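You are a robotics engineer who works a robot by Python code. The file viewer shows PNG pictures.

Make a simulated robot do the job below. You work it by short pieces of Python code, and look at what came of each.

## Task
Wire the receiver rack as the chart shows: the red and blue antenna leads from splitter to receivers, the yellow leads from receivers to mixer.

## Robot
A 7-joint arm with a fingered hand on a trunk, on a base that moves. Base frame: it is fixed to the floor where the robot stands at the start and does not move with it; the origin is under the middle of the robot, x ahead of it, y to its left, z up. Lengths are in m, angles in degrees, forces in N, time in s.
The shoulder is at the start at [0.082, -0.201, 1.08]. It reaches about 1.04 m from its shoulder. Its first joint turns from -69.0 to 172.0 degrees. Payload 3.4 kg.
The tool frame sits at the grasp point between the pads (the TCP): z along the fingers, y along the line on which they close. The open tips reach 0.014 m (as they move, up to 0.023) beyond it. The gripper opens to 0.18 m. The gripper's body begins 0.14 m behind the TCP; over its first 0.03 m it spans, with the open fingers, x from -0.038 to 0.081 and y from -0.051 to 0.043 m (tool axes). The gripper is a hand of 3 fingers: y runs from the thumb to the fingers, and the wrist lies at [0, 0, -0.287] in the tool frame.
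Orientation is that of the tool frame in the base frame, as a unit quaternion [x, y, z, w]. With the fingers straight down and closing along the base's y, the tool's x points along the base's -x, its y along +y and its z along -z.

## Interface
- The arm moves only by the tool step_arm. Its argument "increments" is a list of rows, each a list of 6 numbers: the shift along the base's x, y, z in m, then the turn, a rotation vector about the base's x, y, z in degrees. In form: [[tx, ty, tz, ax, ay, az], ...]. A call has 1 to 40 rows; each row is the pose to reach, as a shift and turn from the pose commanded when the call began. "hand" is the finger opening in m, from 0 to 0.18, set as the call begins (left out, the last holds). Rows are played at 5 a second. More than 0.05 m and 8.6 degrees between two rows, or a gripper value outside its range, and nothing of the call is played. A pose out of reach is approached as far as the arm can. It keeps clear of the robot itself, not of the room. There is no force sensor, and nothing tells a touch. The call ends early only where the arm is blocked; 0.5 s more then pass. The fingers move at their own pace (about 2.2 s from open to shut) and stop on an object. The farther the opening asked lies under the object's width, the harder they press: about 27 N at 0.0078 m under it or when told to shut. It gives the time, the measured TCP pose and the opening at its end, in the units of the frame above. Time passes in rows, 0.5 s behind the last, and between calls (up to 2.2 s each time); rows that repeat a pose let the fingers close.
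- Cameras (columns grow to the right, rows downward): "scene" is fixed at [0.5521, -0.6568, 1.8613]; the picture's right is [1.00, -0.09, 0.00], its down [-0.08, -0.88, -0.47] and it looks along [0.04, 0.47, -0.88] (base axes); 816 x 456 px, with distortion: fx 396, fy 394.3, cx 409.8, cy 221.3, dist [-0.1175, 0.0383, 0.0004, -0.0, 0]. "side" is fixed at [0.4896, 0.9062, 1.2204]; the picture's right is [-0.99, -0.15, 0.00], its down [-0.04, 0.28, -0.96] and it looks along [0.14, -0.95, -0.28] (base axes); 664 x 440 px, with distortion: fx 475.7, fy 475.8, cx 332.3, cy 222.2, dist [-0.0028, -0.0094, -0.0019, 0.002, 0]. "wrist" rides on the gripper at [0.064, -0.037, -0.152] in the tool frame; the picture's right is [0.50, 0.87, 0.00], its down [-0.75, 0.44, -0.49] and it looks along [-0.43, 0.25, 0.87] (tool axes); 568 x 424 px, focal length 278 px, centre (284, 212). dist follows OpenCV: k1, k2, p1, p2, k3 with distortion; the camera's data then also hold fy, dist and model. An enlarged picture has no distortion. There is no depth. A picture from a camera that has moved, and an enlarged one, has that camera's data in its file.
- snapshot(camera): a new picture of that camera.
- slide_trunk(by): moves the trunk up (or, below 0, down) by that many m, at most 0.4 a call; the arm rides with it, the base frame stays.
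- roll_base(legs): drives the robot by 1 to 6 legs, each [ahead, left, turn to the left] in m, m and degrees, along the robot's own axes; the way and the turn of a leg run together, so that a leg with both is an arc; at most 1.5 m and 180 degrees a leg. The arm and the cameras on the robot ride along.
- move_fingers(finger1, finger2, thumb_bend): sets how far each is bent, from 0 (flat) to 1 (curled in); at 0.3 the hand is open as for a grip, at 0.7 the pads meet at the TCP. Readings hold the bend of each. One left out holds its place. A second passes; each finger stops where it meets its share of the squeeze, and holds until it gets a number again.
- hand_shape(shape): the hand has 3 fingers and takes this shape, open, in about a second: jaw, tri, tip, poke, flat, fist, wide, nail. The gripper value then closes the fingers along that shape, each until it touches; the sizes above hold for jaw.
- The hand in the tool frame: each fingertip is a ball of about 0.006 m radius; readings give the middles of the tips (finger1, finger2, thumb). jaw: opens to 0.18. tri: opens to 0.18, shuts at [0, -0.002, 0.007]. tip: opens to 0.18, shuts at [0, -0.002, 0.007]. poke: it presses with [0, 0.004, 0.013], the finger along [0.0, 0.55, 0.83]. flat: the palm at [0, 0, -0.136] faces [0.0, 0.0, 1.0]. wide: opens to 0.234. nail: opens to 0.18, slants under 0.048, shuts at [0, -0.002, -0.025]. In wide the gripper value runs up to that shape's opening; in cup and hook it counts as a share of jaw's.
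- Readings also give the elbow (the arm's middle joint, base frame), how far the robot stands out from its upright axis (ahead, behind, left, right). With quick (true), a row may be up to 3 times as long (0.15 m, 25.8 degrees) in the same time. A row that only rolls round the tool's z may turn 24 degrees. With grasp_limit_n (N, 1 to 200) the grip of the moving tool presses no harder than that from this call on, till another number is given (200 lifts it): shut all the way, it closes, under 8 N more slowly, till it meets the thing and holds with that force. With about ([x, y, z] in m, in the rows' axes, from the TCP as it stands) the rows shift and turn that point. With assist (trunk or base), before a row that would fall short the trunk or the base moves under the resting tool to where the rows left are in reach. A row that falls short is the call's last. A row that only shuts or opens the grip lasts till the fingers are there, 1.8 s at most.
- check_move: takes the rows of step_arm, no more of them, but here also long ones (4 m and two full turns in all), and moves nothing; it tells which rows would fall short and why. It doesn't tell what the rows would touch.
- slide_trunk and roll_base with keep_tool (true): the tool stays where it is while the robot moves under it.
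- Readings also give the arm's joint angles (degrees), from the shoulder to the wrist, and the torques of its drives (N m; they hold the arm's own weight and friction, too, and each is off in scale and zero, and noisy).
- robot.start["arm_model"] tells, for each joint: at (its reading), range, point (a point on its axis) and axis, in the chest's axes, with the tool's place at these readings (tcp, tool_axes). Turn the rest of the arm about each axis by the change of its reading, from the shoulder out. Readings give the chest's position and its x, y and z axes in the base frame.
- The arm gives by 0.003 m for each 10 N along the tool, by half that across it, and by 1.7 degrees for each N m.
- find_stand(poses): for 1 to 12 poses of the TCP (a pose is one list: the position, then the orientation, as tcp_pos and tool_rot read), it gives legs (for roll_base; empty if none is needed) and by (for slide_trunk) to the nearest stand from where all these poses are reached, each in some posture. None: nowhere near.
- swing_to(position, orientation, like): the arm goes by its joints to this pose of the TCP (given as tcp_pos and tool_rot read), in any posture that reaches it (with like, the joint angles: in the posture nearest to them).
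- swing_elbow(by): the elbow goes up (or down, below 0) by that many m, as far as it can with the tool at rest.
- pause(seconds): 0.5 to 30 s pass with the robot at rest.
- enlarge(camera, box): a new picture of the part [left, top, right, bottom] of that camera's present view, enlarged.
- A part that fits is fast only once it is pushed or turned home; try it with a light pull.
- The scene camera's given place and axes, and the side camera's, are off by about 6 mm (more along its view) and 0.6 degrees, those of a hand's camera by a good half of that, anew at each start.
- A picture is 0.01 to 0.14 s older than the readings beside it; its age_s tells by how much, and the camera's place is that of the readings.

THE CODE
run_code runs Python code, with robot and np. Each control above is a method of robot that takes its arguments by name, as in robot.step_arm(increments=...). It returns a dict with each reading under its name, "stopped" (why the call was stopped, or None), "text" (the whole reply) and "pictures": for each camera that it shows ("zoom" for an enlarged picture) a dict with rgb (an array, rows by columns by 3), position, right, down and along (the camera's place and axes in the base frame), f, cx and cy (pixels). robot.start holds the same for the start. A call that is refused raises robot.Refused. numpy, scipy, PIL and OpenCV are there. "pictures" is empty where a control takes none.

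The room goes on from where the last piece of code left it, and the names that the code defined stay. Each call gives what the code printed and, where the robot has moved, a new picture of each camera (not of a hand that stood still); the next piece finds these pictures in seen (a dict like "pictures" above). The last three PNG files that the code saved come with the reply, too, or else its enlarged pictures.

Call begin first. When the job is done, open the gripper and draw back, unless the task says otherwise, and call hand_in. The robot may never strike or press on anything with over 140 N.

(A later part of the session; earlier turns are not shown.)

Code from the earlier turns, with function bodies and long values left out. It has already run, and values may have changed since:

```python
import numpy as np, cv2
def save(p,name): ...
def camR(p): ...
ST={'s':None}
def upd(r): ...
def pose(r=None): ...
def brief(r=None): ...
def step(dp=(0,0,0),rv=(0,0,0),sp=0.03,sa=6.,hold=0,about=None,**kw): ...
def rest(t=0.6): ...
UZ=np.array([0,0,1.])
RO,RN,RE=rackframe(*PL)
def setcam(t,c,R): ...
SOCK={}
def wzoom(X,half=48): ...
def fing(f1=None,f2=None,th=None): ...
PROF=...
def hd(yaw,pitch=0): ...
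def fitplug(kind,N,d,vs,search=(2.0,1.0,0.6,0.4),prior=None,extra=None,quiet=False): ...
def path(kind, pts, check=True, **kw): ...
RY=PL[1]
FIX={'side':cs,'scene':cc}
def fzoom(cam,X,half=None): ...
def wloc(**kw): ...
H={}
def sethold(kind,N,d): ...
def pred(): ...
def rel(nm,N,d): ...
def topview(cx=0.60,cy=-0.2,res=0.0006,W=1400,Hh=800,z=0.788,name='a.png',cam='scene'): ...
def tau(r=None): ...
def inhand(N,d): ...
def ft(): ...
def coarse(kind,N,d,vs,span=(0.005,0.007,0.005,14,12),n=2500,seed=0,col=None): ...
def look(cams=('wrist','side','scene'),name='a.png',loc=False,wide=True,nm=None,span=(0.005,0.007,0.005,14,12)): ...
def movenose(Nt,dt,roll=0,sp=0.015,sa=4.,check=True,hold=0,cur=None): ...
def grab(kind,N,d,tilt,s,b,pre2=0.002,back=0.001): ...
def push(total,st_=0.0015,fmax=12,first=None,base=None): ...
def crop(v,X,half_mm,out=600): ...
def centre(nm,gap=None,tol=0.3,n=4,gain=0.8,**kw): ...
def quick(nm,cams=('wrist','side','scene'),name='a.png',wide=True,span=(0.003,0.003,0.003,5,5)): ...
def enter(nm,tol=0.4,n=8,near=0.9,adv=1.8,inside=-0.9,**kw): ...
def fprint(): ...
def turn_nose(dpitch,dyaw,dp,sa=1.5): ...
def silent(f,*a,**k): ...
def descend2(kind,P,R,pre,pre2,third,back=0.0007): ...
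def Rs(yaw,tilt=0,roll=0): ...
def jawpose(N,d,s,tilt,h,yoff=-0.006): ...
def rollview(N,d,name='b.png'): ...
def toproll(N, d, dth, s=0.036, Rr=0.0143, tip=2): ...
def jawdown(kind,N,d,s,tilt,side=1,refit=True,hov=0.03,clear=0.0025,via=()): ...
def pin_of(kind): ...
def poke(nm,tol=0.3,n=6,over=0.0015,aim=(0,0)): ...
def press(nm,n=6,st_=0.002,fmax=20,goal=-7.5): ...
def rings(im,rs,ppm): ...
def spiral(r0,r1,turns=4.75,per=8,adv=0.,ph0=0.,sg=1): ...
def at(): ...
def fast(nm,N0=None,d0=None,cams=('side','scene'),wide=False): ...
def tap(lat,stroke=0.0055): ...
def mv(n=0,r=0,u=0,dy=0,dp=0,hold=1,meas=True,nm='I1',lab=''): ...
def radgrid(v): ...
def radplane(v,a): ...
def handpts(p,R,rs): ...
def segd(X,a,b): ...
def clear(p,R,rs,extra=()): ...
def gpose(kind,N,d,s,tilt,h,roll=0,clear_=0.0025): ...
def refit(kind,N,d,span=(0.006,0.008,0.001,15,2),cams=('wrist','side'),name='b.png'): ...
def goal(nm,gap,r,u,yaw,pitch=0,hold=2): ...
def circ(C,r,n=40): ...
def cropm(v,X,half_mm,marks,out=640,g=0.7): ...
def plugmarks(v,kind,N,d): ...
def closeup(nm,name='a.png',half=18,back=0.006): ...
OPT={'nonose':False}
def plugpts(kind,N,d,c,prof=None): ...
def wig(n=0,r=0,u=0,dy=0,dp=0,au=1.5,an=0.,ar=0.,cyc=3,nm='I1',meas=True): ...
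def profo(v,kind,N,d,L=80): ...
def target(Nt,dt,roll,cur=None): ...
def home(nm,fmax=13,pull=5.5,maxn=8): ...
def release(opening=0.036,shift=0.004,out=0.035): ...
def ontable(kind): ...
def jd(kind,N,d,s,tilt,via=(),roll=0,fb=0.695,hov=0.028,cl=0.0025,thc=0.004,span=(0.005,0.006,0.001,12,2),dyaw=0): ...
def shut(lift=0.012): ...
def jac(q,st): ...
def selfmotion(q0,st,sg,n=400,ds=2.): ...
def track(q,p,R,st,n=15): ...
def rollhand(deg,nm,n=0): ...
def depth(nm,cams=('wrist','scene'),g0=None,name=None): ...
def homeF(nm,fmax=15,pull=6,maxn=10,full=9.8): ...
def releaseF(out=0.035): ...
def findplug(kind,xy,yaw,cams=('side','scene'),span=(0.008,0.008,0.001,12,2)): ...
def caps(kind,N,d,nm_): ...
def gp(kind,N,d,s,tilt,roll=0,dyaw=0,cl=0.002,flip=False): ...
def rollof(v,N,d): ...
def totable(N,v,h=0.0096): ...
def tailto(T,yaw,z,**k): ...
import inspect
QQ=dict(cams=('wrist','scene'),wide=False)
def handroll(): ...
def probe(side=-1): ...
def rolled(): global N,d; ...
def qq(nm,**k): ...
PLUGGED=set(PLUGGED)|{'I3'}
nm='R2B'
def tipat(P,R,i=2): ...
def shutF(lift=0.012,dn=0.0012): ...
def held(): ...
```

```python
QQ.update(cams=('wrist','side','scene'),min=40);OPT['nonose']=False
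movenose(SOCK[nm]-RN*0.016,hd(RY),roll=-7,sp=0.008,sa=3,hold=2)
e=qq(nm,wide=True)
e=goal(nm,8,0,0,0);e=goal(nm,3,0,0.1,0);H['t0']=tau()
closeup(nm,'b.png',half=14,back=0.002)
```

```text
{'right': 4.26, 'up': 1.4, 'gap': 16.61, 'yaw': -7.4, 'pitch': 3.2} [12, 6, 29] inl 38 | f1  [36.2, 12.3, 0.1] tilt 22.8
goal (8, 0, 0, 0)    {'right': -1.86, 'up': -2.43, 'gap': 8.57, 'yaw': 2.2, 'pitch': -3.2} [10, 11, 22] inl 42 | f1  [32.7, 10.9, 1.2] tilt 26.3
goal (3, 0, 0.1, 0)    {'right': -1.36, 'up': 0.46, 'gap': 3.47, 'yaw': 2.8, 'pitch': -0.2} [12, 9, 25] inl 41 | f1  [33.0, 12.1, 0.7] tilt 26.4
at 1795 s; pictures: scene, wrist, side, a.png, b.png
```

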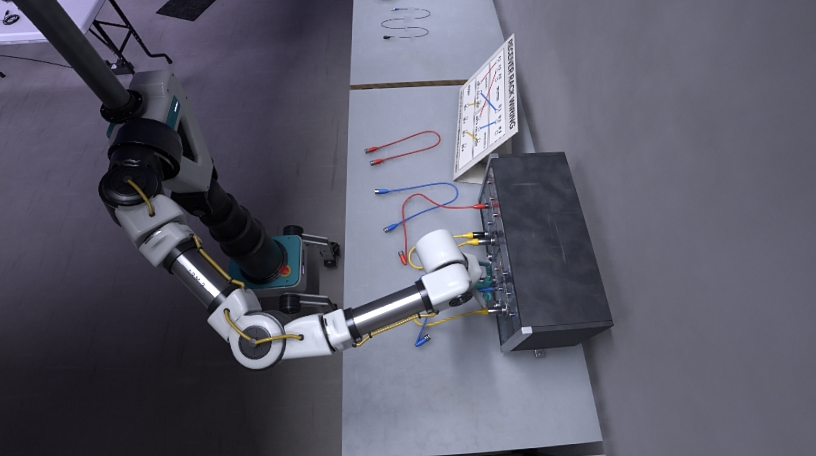

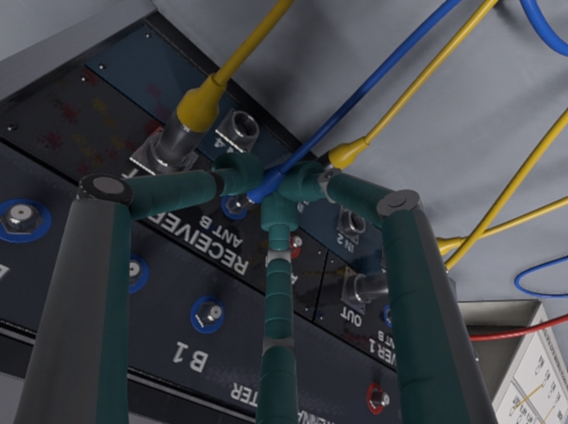

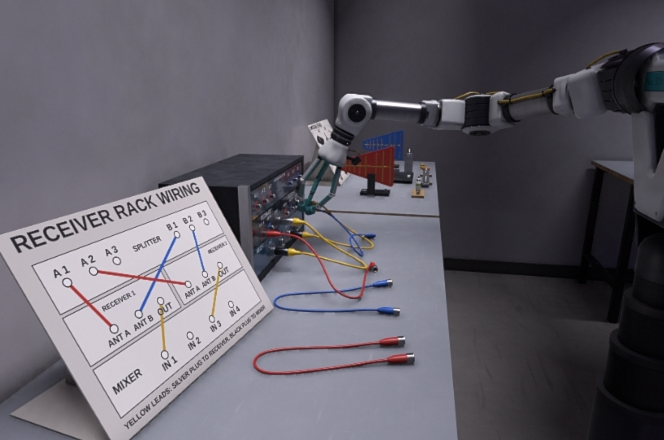

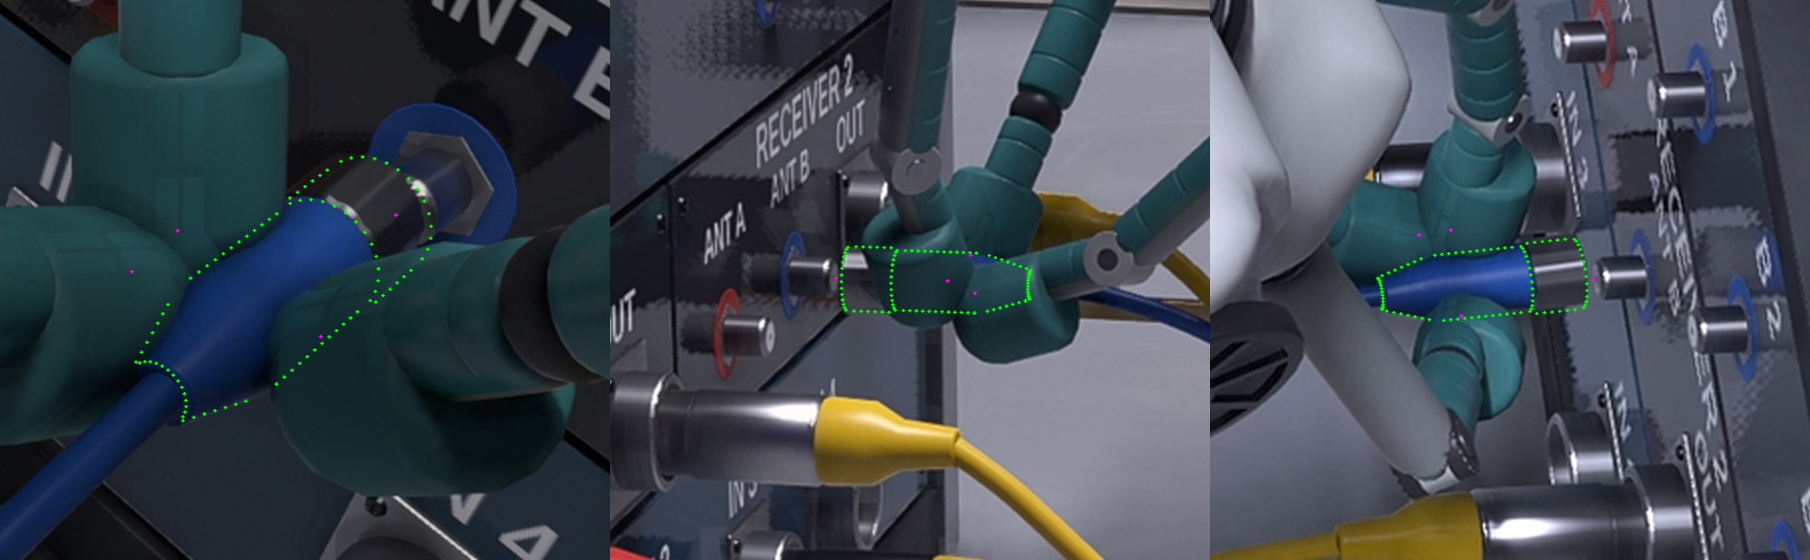

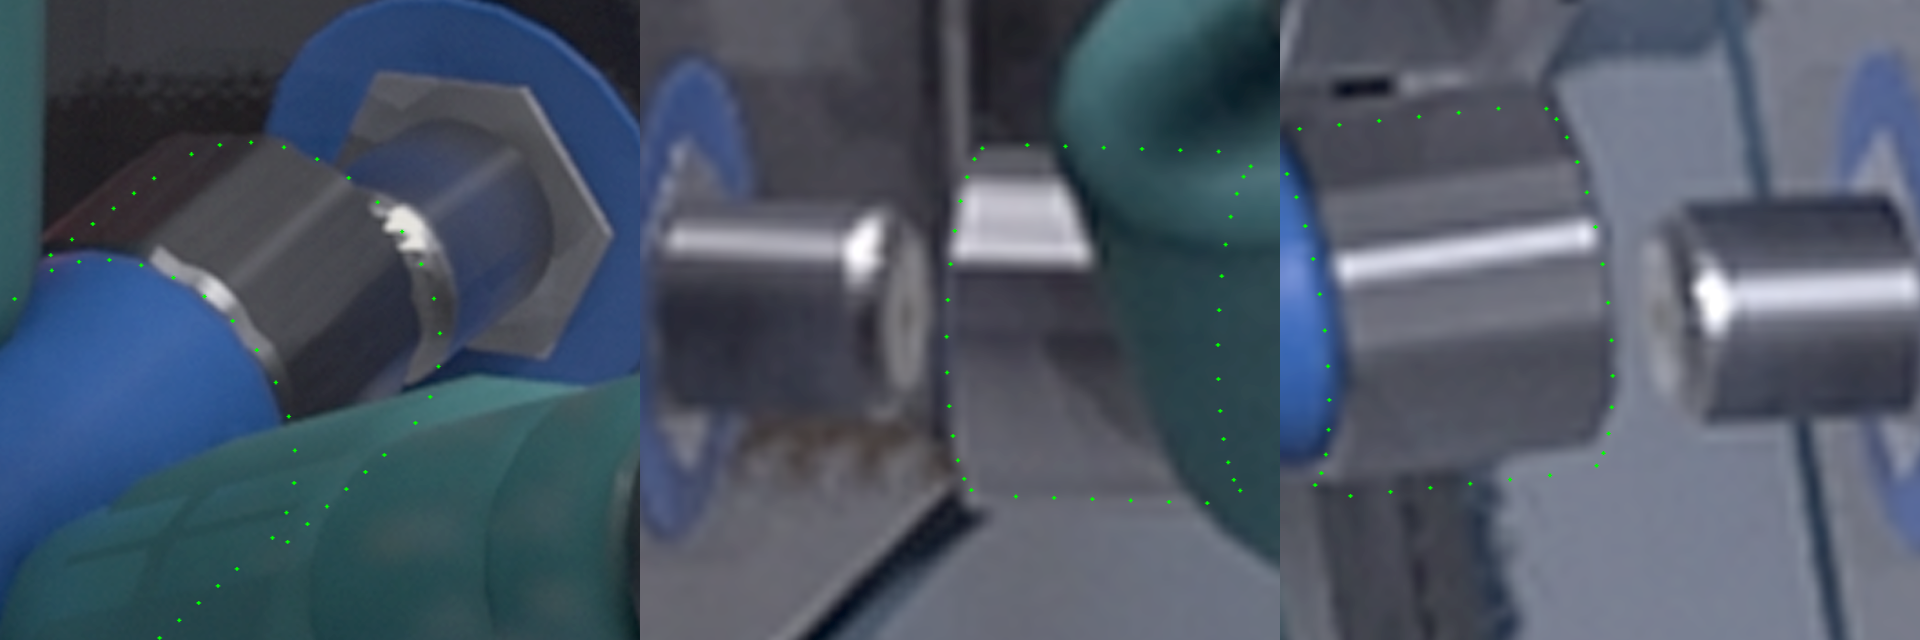

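```python
w=wloc(quiet=True);print(type(w),[np.round(x,4) for x in w[0]]);print(FIX['side'])
v=wzoom(H['last'][0],64);print({k:(v[k] if k!='rgb' else v[k].shape) for k in v})
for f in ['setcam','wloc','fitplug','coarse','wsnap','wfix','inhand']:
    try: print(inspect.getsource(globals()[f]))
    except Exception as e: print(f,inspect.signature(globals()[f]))
import dis
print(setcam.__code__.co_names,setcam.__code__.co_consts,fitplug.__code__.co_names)
```

```text
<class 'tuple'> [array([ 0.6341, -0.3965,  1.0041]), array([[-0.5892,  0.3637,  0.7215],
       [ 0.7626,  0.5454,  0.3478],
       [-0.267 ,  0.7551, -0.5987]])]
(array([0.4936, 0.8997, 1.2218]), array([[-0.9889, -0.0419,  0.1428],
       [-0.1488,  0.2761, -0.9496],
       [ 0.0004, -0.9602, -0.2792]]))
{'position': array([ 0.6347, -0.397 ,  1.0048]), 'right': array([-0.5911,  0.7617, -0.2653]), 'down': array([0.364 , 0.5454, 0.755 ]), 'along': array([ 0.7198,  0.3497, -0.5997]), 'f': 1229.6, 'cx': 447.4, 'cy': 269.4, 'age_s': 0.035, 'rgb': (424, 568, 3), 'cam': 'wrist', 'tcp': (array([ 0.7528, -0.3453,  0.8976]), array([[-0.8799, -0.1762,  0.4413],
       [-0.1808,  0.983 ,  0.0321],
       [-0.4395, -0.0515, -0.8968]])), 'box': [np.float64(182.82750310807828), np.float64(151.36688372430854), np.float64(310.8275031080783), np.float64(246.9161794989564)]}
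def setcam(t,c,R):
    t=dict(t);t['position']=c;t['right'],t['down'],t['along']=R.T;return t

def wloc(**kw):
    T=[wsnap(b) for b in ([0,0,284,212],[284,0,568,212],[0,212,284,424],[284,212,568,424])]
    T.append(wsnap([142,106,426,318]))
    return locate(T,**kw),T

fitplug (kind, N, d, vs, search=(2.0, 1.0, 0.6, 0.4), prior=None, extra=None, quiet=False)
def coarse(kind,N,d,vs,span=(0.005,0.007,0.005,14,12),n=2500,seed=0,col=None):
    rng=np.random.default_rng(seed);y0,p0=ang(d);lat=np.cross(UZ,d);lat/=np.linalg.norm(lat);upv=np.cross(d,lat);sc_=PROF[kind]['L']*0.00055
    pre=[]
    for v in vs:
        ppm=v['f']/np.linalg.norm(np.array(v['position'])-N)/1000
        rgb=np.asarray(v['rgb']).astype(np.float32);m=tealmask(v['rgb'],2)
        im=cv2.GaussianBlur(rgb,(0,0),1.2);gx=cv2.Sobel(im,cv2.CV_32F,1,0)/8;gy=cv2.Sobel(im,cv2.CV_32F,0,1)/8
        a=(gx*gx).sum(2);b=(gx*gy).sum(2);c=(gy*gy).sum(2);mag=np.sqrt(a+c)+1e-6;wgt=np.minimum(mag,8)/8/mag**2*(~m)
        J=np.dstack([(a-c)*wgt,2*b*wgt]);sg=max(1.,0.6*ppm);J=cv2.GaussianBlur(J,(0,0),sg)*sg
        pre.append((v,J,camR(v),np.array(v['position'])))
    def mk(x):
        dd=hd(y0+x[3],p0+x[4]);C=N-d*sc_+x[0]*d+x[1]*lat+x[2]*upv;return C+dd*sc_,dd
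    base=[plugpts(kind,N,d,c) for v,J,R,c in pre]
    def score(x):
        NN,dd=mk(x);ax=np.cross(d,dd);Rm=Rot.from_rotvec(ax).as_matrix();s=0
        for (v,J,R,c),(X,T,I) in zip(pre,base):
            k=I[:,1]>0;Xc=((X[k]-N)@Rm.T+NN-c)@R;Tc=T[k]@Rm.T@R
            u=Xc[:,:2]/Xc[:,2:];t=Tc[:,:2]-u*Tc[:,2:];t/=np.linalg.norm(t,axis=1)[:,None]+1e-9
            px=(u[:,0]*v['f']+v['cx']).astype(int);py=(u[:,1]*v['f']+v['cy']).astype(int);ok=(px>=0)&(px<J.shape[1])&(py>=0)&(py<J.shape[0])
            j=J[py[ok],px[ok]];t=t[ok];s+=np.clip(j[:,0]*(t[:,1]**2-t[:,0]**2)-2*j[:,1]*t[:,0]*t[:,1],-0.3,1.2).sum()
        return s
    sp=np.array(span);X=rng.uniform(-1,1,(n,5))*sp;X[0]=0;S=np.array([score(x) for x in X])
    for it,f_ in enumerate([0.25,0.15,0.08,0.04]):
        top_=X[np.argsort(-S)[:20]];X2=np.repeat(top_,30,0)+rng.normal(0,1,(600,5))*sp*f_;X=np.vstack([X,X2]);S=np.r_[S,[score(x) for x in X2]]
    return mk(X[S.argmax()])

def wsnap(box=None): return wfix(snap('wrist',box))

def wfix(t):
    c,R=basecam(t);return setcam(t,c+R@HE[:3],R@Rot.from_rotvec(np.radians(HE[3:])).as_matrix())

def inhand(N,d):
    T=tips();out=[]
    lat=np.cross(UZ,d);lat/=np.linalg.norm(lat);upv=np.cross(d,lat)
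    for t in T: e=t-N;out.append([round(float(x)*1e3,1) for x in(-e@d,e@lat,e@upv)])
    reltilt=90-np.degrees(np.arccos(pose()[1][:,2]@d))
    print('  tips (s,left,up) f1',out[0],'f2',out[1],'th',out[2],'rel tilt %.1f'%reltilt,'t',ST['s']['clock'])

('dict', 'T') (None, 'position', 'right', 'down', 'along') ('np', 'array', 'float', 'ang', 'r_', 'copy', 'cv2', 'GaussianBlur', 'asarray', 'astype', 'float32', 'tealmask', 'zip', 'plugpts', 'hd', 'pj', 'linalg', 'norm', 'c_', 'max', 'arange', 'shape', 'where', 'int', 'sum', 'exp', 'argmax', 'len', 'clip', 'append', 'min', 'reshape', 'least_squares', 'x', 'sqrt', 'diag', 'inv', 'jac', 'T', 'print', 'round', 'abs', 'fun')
at 1795 s; pictures: 5310_zoom.png, 5311_zoom.png, 5313_zoom.png
```

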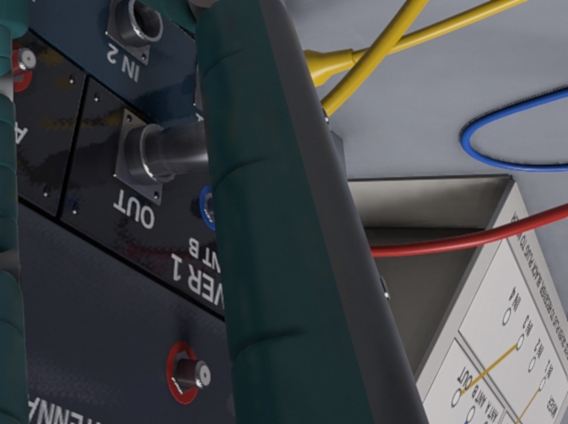

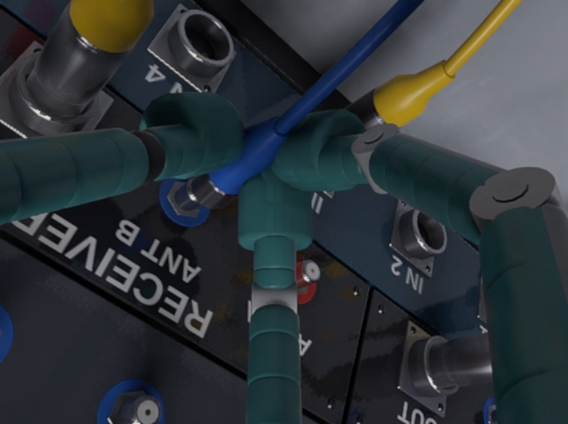

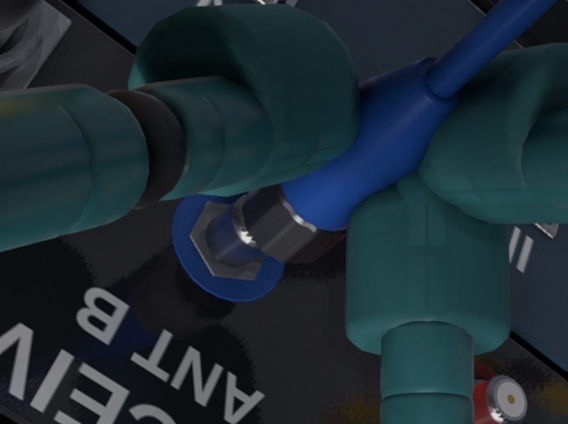

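```python
LOCK={}
def grab(cams=('wrist','side','scene')):
    rest(0.5);c,R=wloc(quiet=True)[0];N,d=pred();ctr=N-d*PROF[H['kind']]['L']*0.00035
    return c,R,[setcam(wzoom(ctr,56),c,R) if k=='wrist' else fzoom(k,ctr) for k in cams]
def fuse(G,span=(0.003,0.003,0.003,6,5),name='b.png'):
    c0,R0,_=G[-1];V=[];kind=H['kind']
    for c,R,vs in G:
        A=R0@R.T;V+=[setcam(v,c0+A@(np.array(v['position'])-c),A@camR(v)) for v in vs]
    N,d=pred();N,d=coarse(kind,N,d,V,span,n=1500);N,d=fitplug(kind,N,d,V,search=(1.2,0.8,0.5,0.35))
    LOCK.update(N=R0.T@(N-c0),d=R0.T@d,on=True);sethold(kind,N,d);H['last']=(N,d);H['vs']=V[-len(G[-1][2]):];inhand(N,d)
    ims=[np.hstack([cropm(v,N-d*0.016,30,plugmarks(v,kind,N,d)) for v in V[i:i+3]]) for i in(0,len(V)-3)]
    save(cv2.resize(np.vstack(ims),None,fx=0.75,fy=0.75),name);return N,d
qq0=qq
def qq(nm,**k):
    if not LOCK.get('on'): return qq0(nm,**k)
    rest(0.5);c,R=wloc(quiet=True)[0];N,d=c+R@LOCK['N'],R@LOCK['d'];sethold(H['kind'],N,d);H['last']=(N,d);e=rel(nm,N,d)
    ctr=SOCK[nm]-RN*0.008;H['vs']=[setcam(wzoom(ctr,56),c,R)]+[fzoom(k_,ctr) for k_ in('side','scene')]
    print('  L',{a:float(b) for a,b in e.items()});return e
def calib(nm,gaps=(60,42,28,16),ups=(6,4,2,0)):
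    G=[];LOCK['on']=False
    for g,u in zip(gaps,ups):
        N,d=pred();step(SOCK[nm]-RN*g*1e-3+UZ*u*1e-3-N,sp=0.008,hold=1);G.append(grab())
    H['G']=G;N,d=fuse(G);print(rel(nm,N,d))
N,d=H['last'];sethold('F',N-RE*0.001,hd(RY+5,0))
calib(nm)
```

```text
fit N [ 0.7735 -0.3558  0.8893] yaw,pitch [2.2 0.1] sd [0.03 0.04 0.05 0.1  0.13] n [29, 13, 38, 28, 13, 38, 17, 5, 39, 24, 13, 45] inl 243
  tips (s,left,up) f1 [33.6, 12.2, 0.1] f2 [26.8, 10.8, 3.0] th [29.4, -8.2, 4.0] rel tilt 26.3 t 1802.3
{'right': np.float64(0.97), 'up': np.float64(0.41), 'gap': np.float64(15.33), 'yaw': np.float64(4.6), 'pitch': np.float64(0.1)}
at 1802 s; pictures: scene, wrist, side, b.png
```

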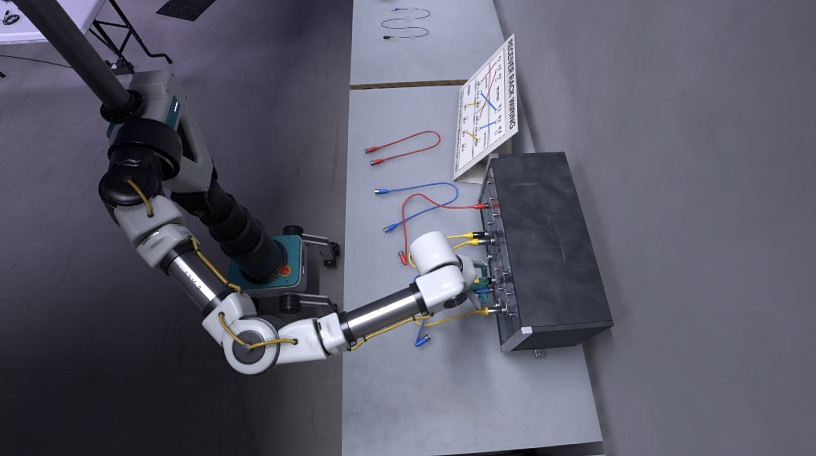

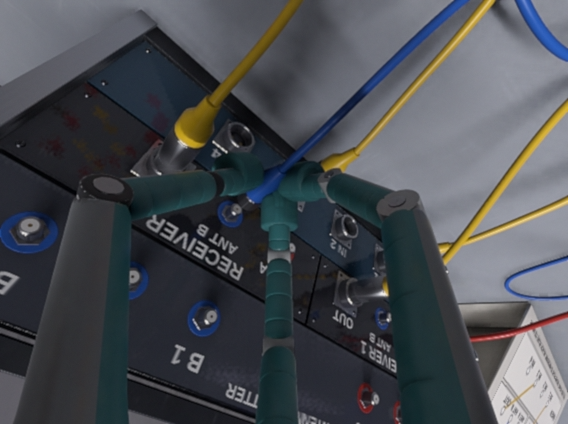

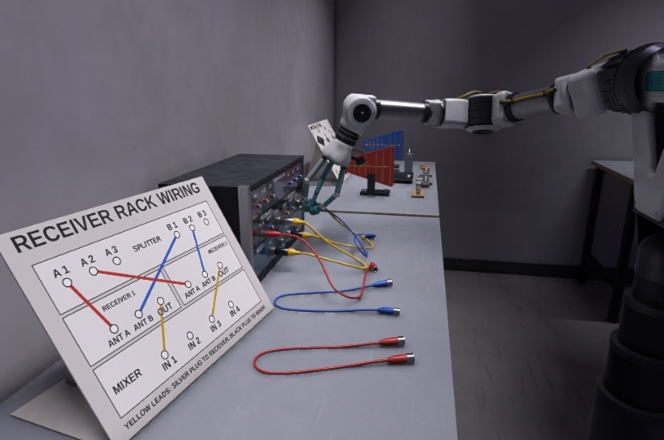

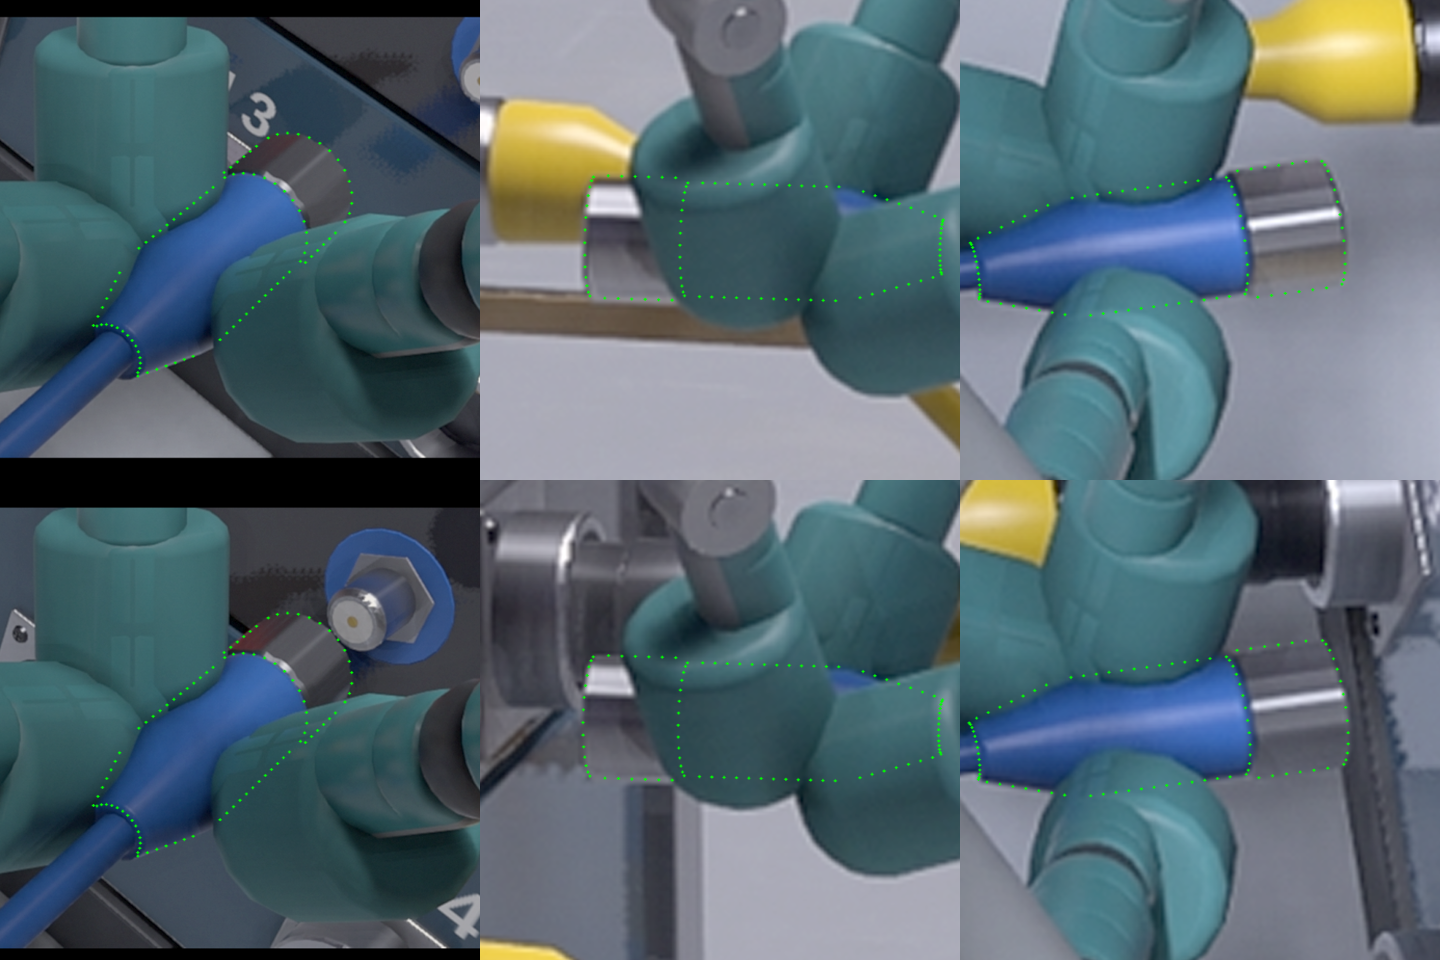

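```python
def center(nm,gap,r=0,u=0,tol=0.2,it=4):
    e=rel(nm,*H['last'])
    for i in range(it):
        if abs(e['right']-r)<tol and abs(e['up']-u)<tol and abs(e['gap']-gap)<0.7: break
        e=mv(n=round(e['gap']-gap,2),r=round(r-e['right'],2),u=round(u-e['up'],2),nm=nm)
    return e
e=goal(nm,7,0,0,0);H['t0']=tau();e=center(nm,2.0,tol=0.3,it=2);e=center(nm,0.3,tol=0.25,it=3)
closeup(nm,'b.png',half=14,back=0.002)
```

```text
goal (7, 0, 0, 0)  L {'right': 0.29, 'up': 0.46, 'gap': 6.22, 'yaw': 0.1, 'pitch': 0.2}
 (np.float64(4.22), np.float64(-0.29), np.float64(-0.46), 0, 0) [ 0.3  0.2 -0. ]  L {'right': -0.38, 'up': -0.5, 'gap': 2.43, 'yaw': 0.1, 'pitch': 0.2}
 (np.float64(0.43), np.float64(0.38), np.float64(0.5), 0, 0) [-0.1  0.  -0.7]  L {'right': 0.51, 'up': -0.13, 'gap': 1.91, 'yaw': 0.1, 'pitch': 0.2}
 (np.float64(1.61), np.float64(-0.51), np.float64(0.13), 0, 0) [ 0.6  0.1 -0. ]  L {'right': 0.4, 'up': 0.28, 'gap': -0.47, 'yaw': 0.1, 'pitch': 0.2}
 (np.float64(-0.77), np.float64(-0.4), np.float64(-0.28), 0, 0) [-0.   0.1  0.3]  L {'right': -0.62, 'up': -0.54, 'gap': 0.21, 'yaw': 0.1, 'pitch': 0.2}
 (np.float64(-0.09), np.float64(0.62), np.float64(0.54), 0, 0) [ 0.1  0.3 -0. ]  L {'right': 0.05, 'up': -0.02, 'gap': 0.39, 'yaw': 0.1, 'pitch': 0.2}
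at 1811 s; pictures: scene, wrist, side, b.png
```

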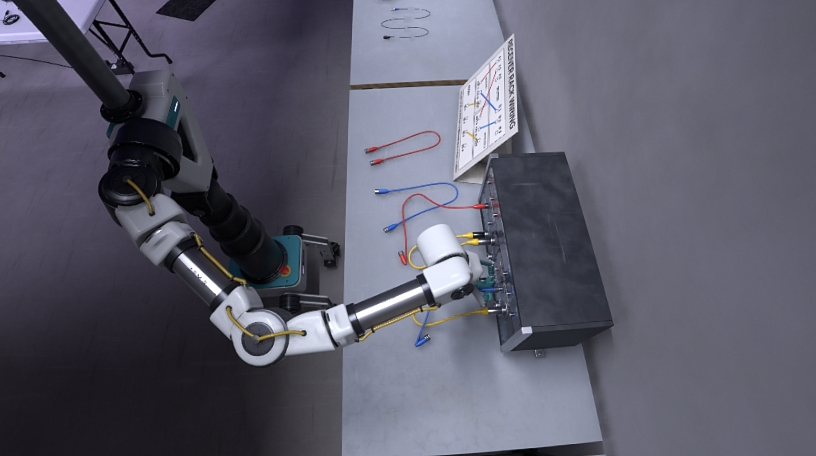

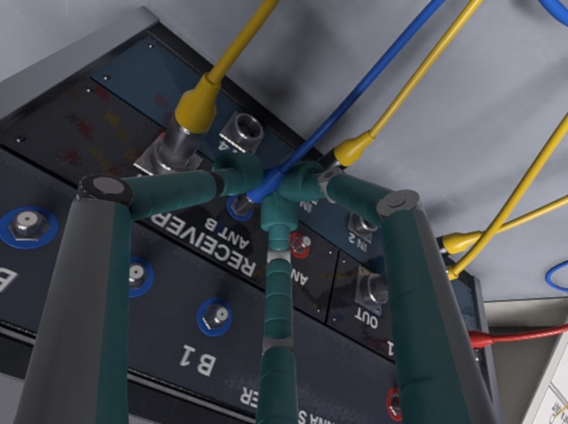

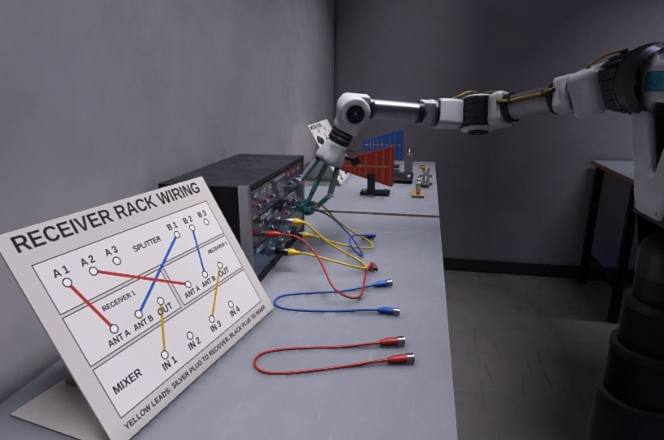

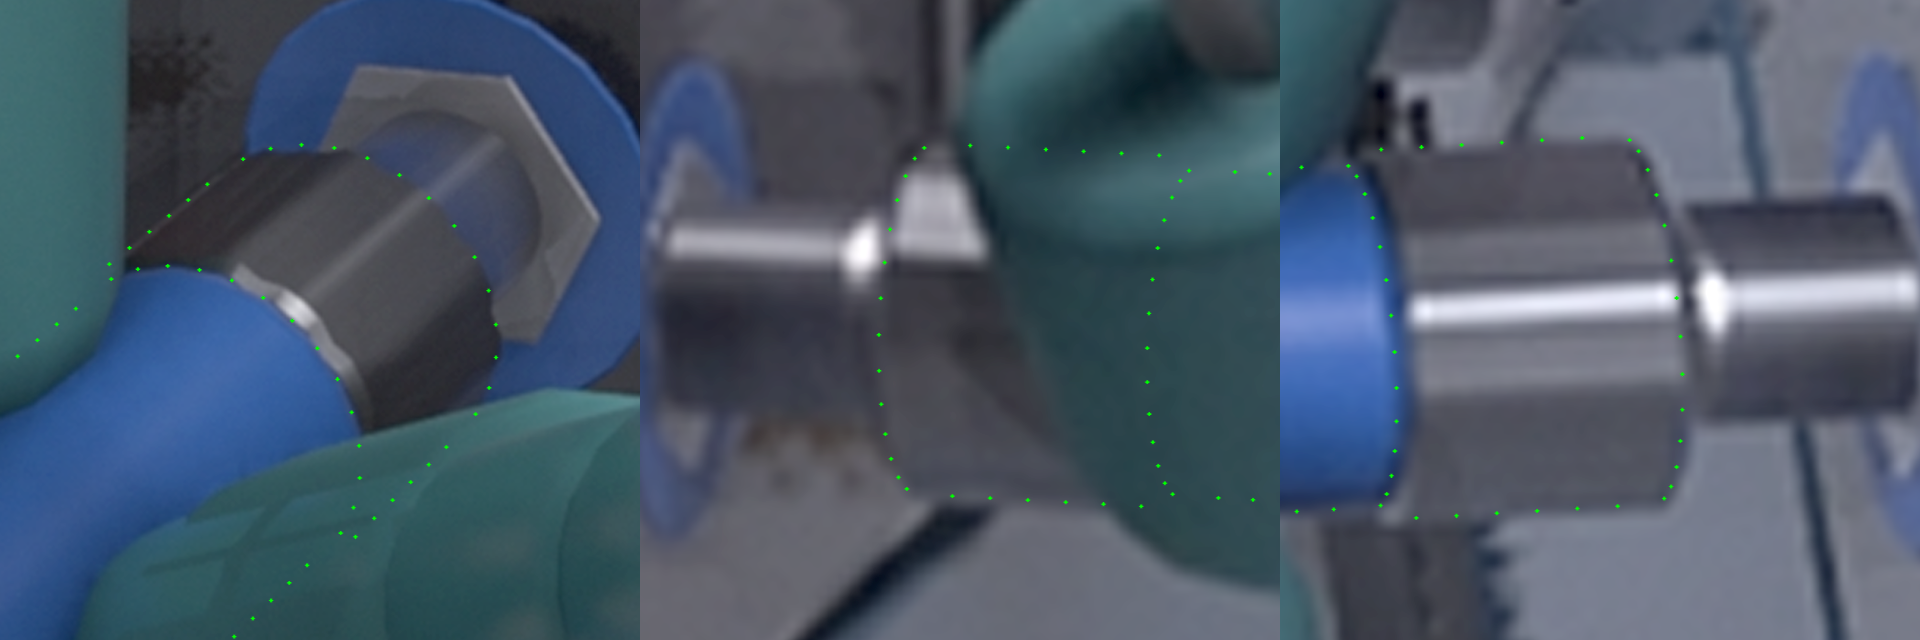

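```python
e=center(nm,0.0,r=-0.2,u=0.5,tol=0.25,it=2)
for i in range(3):
    e=mv(n=1.5,nm=nm)
    if silent(fprint)[0]>4: break
closeup(nm,'b.png',half=14,back=0.002)
```

```text
(np.float64(0.39), np.float64(-0.25), np.float64(0.52), 0, 0) [0.1 0.3 0.1]  L {'right': -0.04, 'up': 0.28, 'gap': 0.05, 'yaw': 0.1, 'pitch': 0.2}
 (1.5, 0, 0, 0, 0) [ 1.3  0.3 -0. ]  L {'right': -0.0, 'up': 0.62, 'gap': -1.0, 'yaw': 0.1, 'pitch': 0.2}
 (1.5, 0, 0, 0, 0) [2.7 0.2 0.1]  L {'right': 0.02, 'up': 1.12, 'gap': -1.85, 'yaw': 0.0, 'pitch': 0.2}
 (1.5, 0, 0, 0, 0) [ 4.2  0.2 -0.1]  L {'right': 0.39, 'up': 1.02, 'gap': -3.37, 'yaw': 0.0, 'pitch': 0.1}
at 1816 s; pictures: scene, wrist, side, b.png
```

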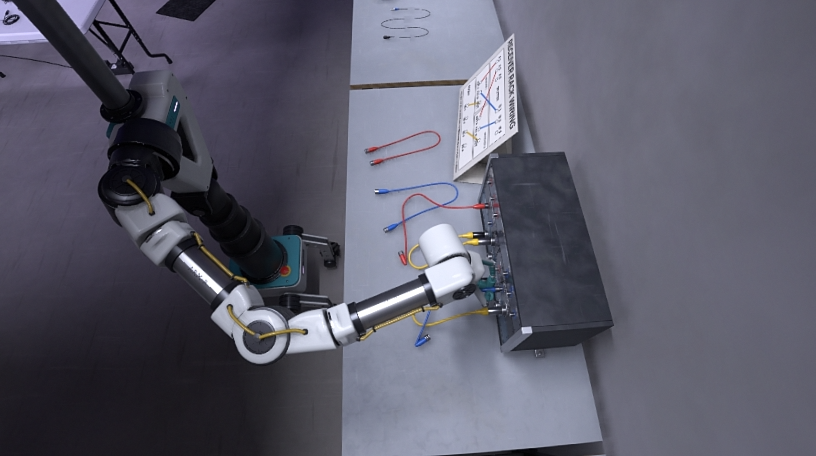

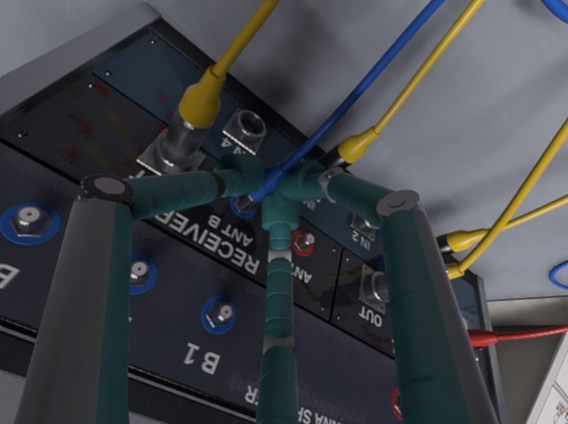

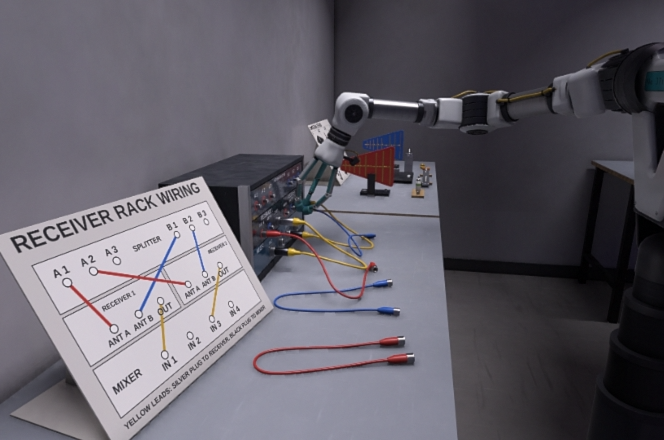

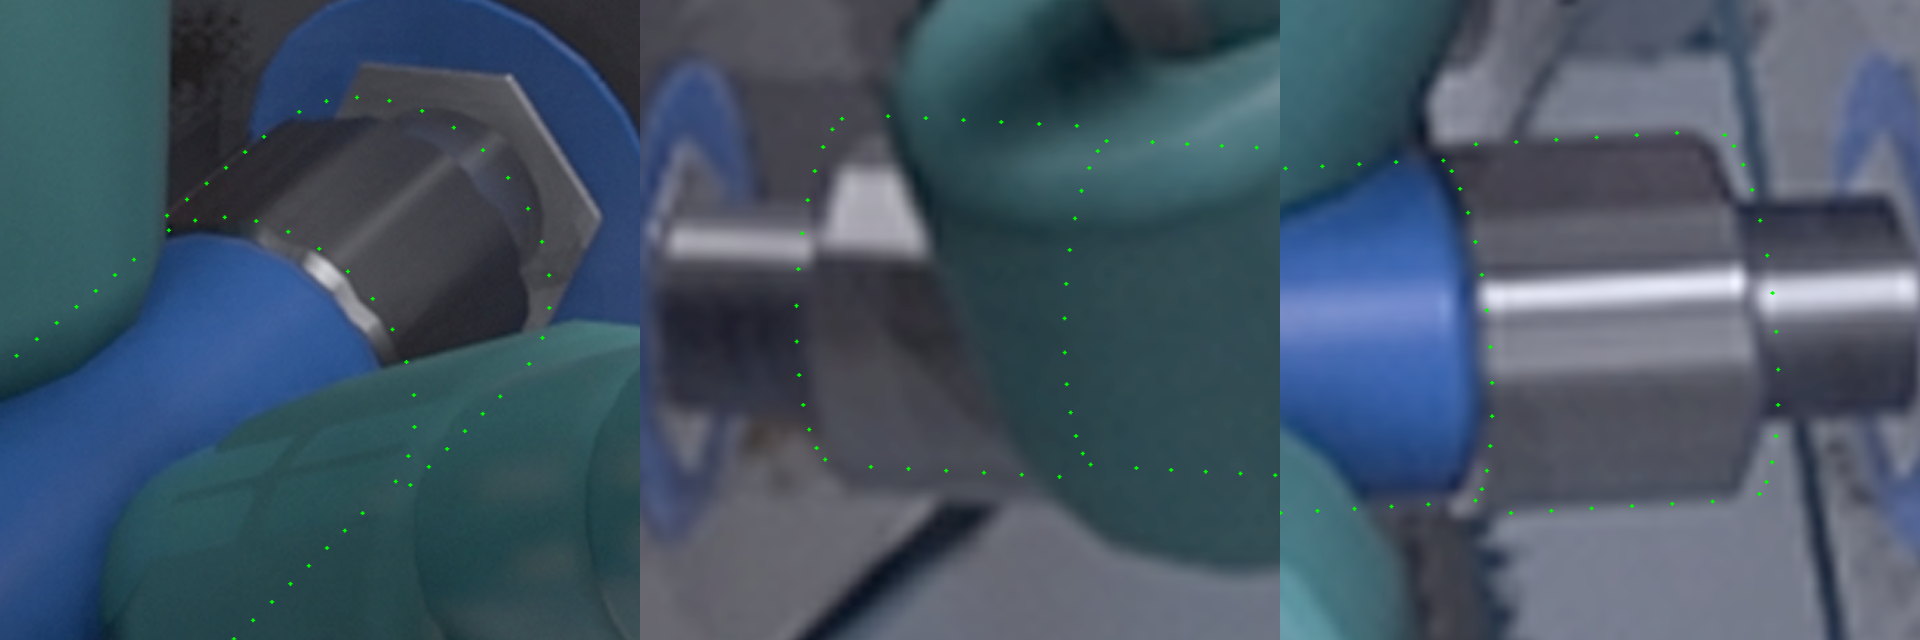

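```python
mv(n=1.0,u=-0.6,r=-0.2,nm=nm)
LOCK['on']=False
ok=homeF(nm);print(ok)
```

```text
(1.0, -0.2, -0.6, 0, 0) [5.4 0.3 1.3]  L {'right': 0.2, 'up': 0.48, 'gap': -3.56, 'yaw': -0.0, 'pitch': 0.2}
 (2, 0, 0, 0, 0) [7.3 0.8 1. ]
 (2, 0, 0, 0, 0) [9.6 1.1 1.6]
 (2, 0, 0, 0, 0) [13.   1.5  2.1]
 (2, 0, 0, 0, 0) [15.   1.7  1.9]
 (2, 0, 0, 0, 0) [11.8  1.7  2.7]
 (2, 0, 0, 0, 0) [15.   1.3  3. ]
 (2, 0, 0, 0, 0) [18.6  1.7  3.7]
pressed depth 9.95 {'R2B': 4.6, 'rack': 5.7, 'R2O': 9.5, 'B1': 12.1}
 (np.float64(-7.729646696468037), 0, 0, 0, 0) [3.4 0.8 1.1]
 (-0.9, 0, 0, 0, 0) [-0.7 -0.2  1.5]
 (-0.9, 0, 0, 0, 0) [-3.3 -0.   1.4]
 (-0.9, 0, 0, 0, 0) [-5.3 -0.2  1.5]
 (-0.9, 0, 0, 0, 0) [-6.4 -0.3  1.6]
pulled depth 9.85 HOLDS
 (np.float64(2.8695265918955832), 0, 0, 0, 0) [-2.6 -0.   1.9]
True
at 1828 s; pictures: scene, wrist, side, b.png
```

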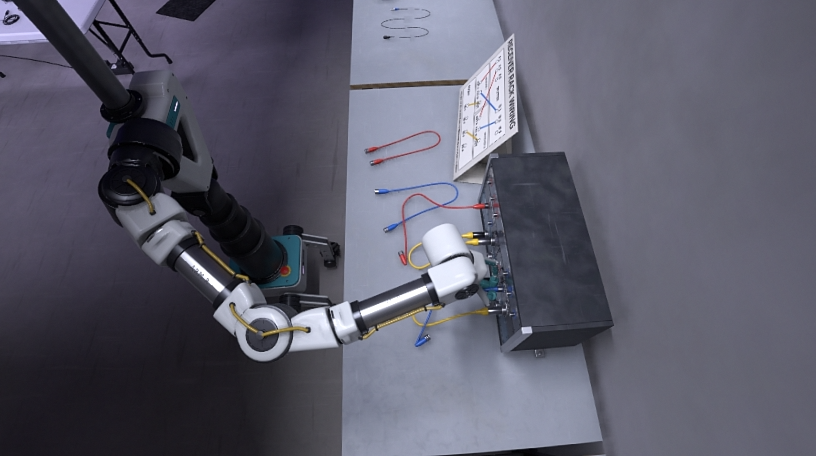

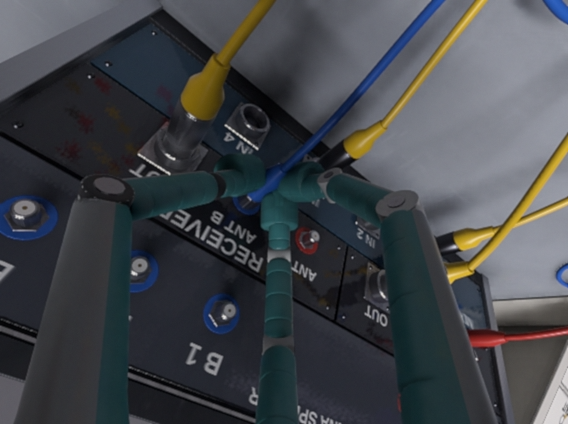

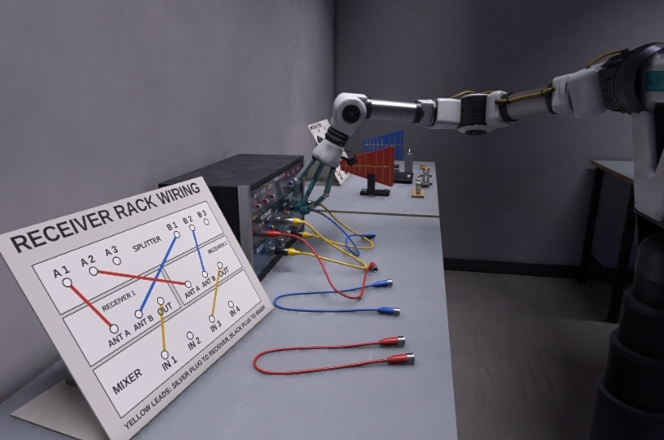

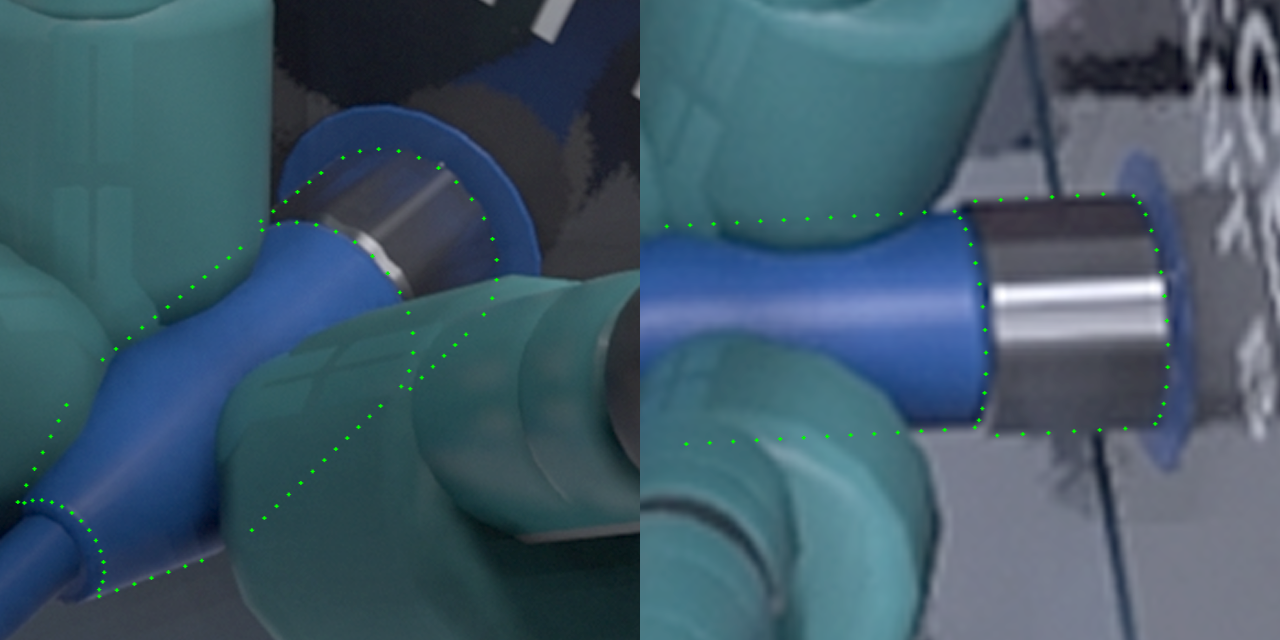

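```python
def releaseF(out=0.035,f=0.692,th=0.603):
    fing(f,f,th);ft();fprint();p,R=pose()
    step(R[:,1]*0.001,sp=0.002,hold=1);fprint()
    step(-R[:,2]*out,sp=0.007);fprint()
mv(n=1.0,u=-0.6,nm=nm,meas=False)
releaseF();PLUGGED.add(nm)
path('0',[(np.array([0.68,-0.37,0.97]),Rs(5,22,0)),(np.array([0.56,-0.62,0.98]),Rs(40,10,0))]);rest();brief()
OPT['nonose']=False
print(nm,depth(nm,cams=('side','scene'),name='b.png'),fast(nm))
im=topview(0.60,-0.25,0.0005,1400,800,name='a.png')
```

```text
(1.0, 0, -0.6, 0, 0) [1.9 0.5 3.2]
  t 1829.1 [0.69, 0.69, 0.6] [[7.4, 4.4, 8.0], [-8.2, 3.9, 7.1], [0.0, -25.3, 4.8]] pair 30.8 h [104.6 112.3 112.4]
   F(back,right,up) [-0.2  0.  -0.3] [[0.0074, 0.0044, 0.008], [0.0, -0.0253, 0.0048]]
   F(back,right,up) [0.4 0.4 0.5] [[0.0074, 0.0044, 0.008], [0.0004, -0.0279, 0.0067]]
   F(back,right,up) [-0.5  0.1 -0.3] [[0.0074, 0.0044, 0.008], [-0.0003, -0.0291, 0.0068]]
t 1836.1 tcp [0.5599, -0.6206, 0.9808] q [76.7, 72.0, -58.8, 54.9, -95.2, 94.7, 31.7] bend [0.69, 0.69, 0.6] stopped None
R2B 9.94 {'right': np.float64(-0.06), 'up': np.float64(0.31), 'gap': np.float64(-9.93), 'yaw': np.float64(0.4), 'pitch': np.float64(2.8), 'inl': 109}
at 1836 s; pictures: scene, wrist, side, b.png, a.png
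```

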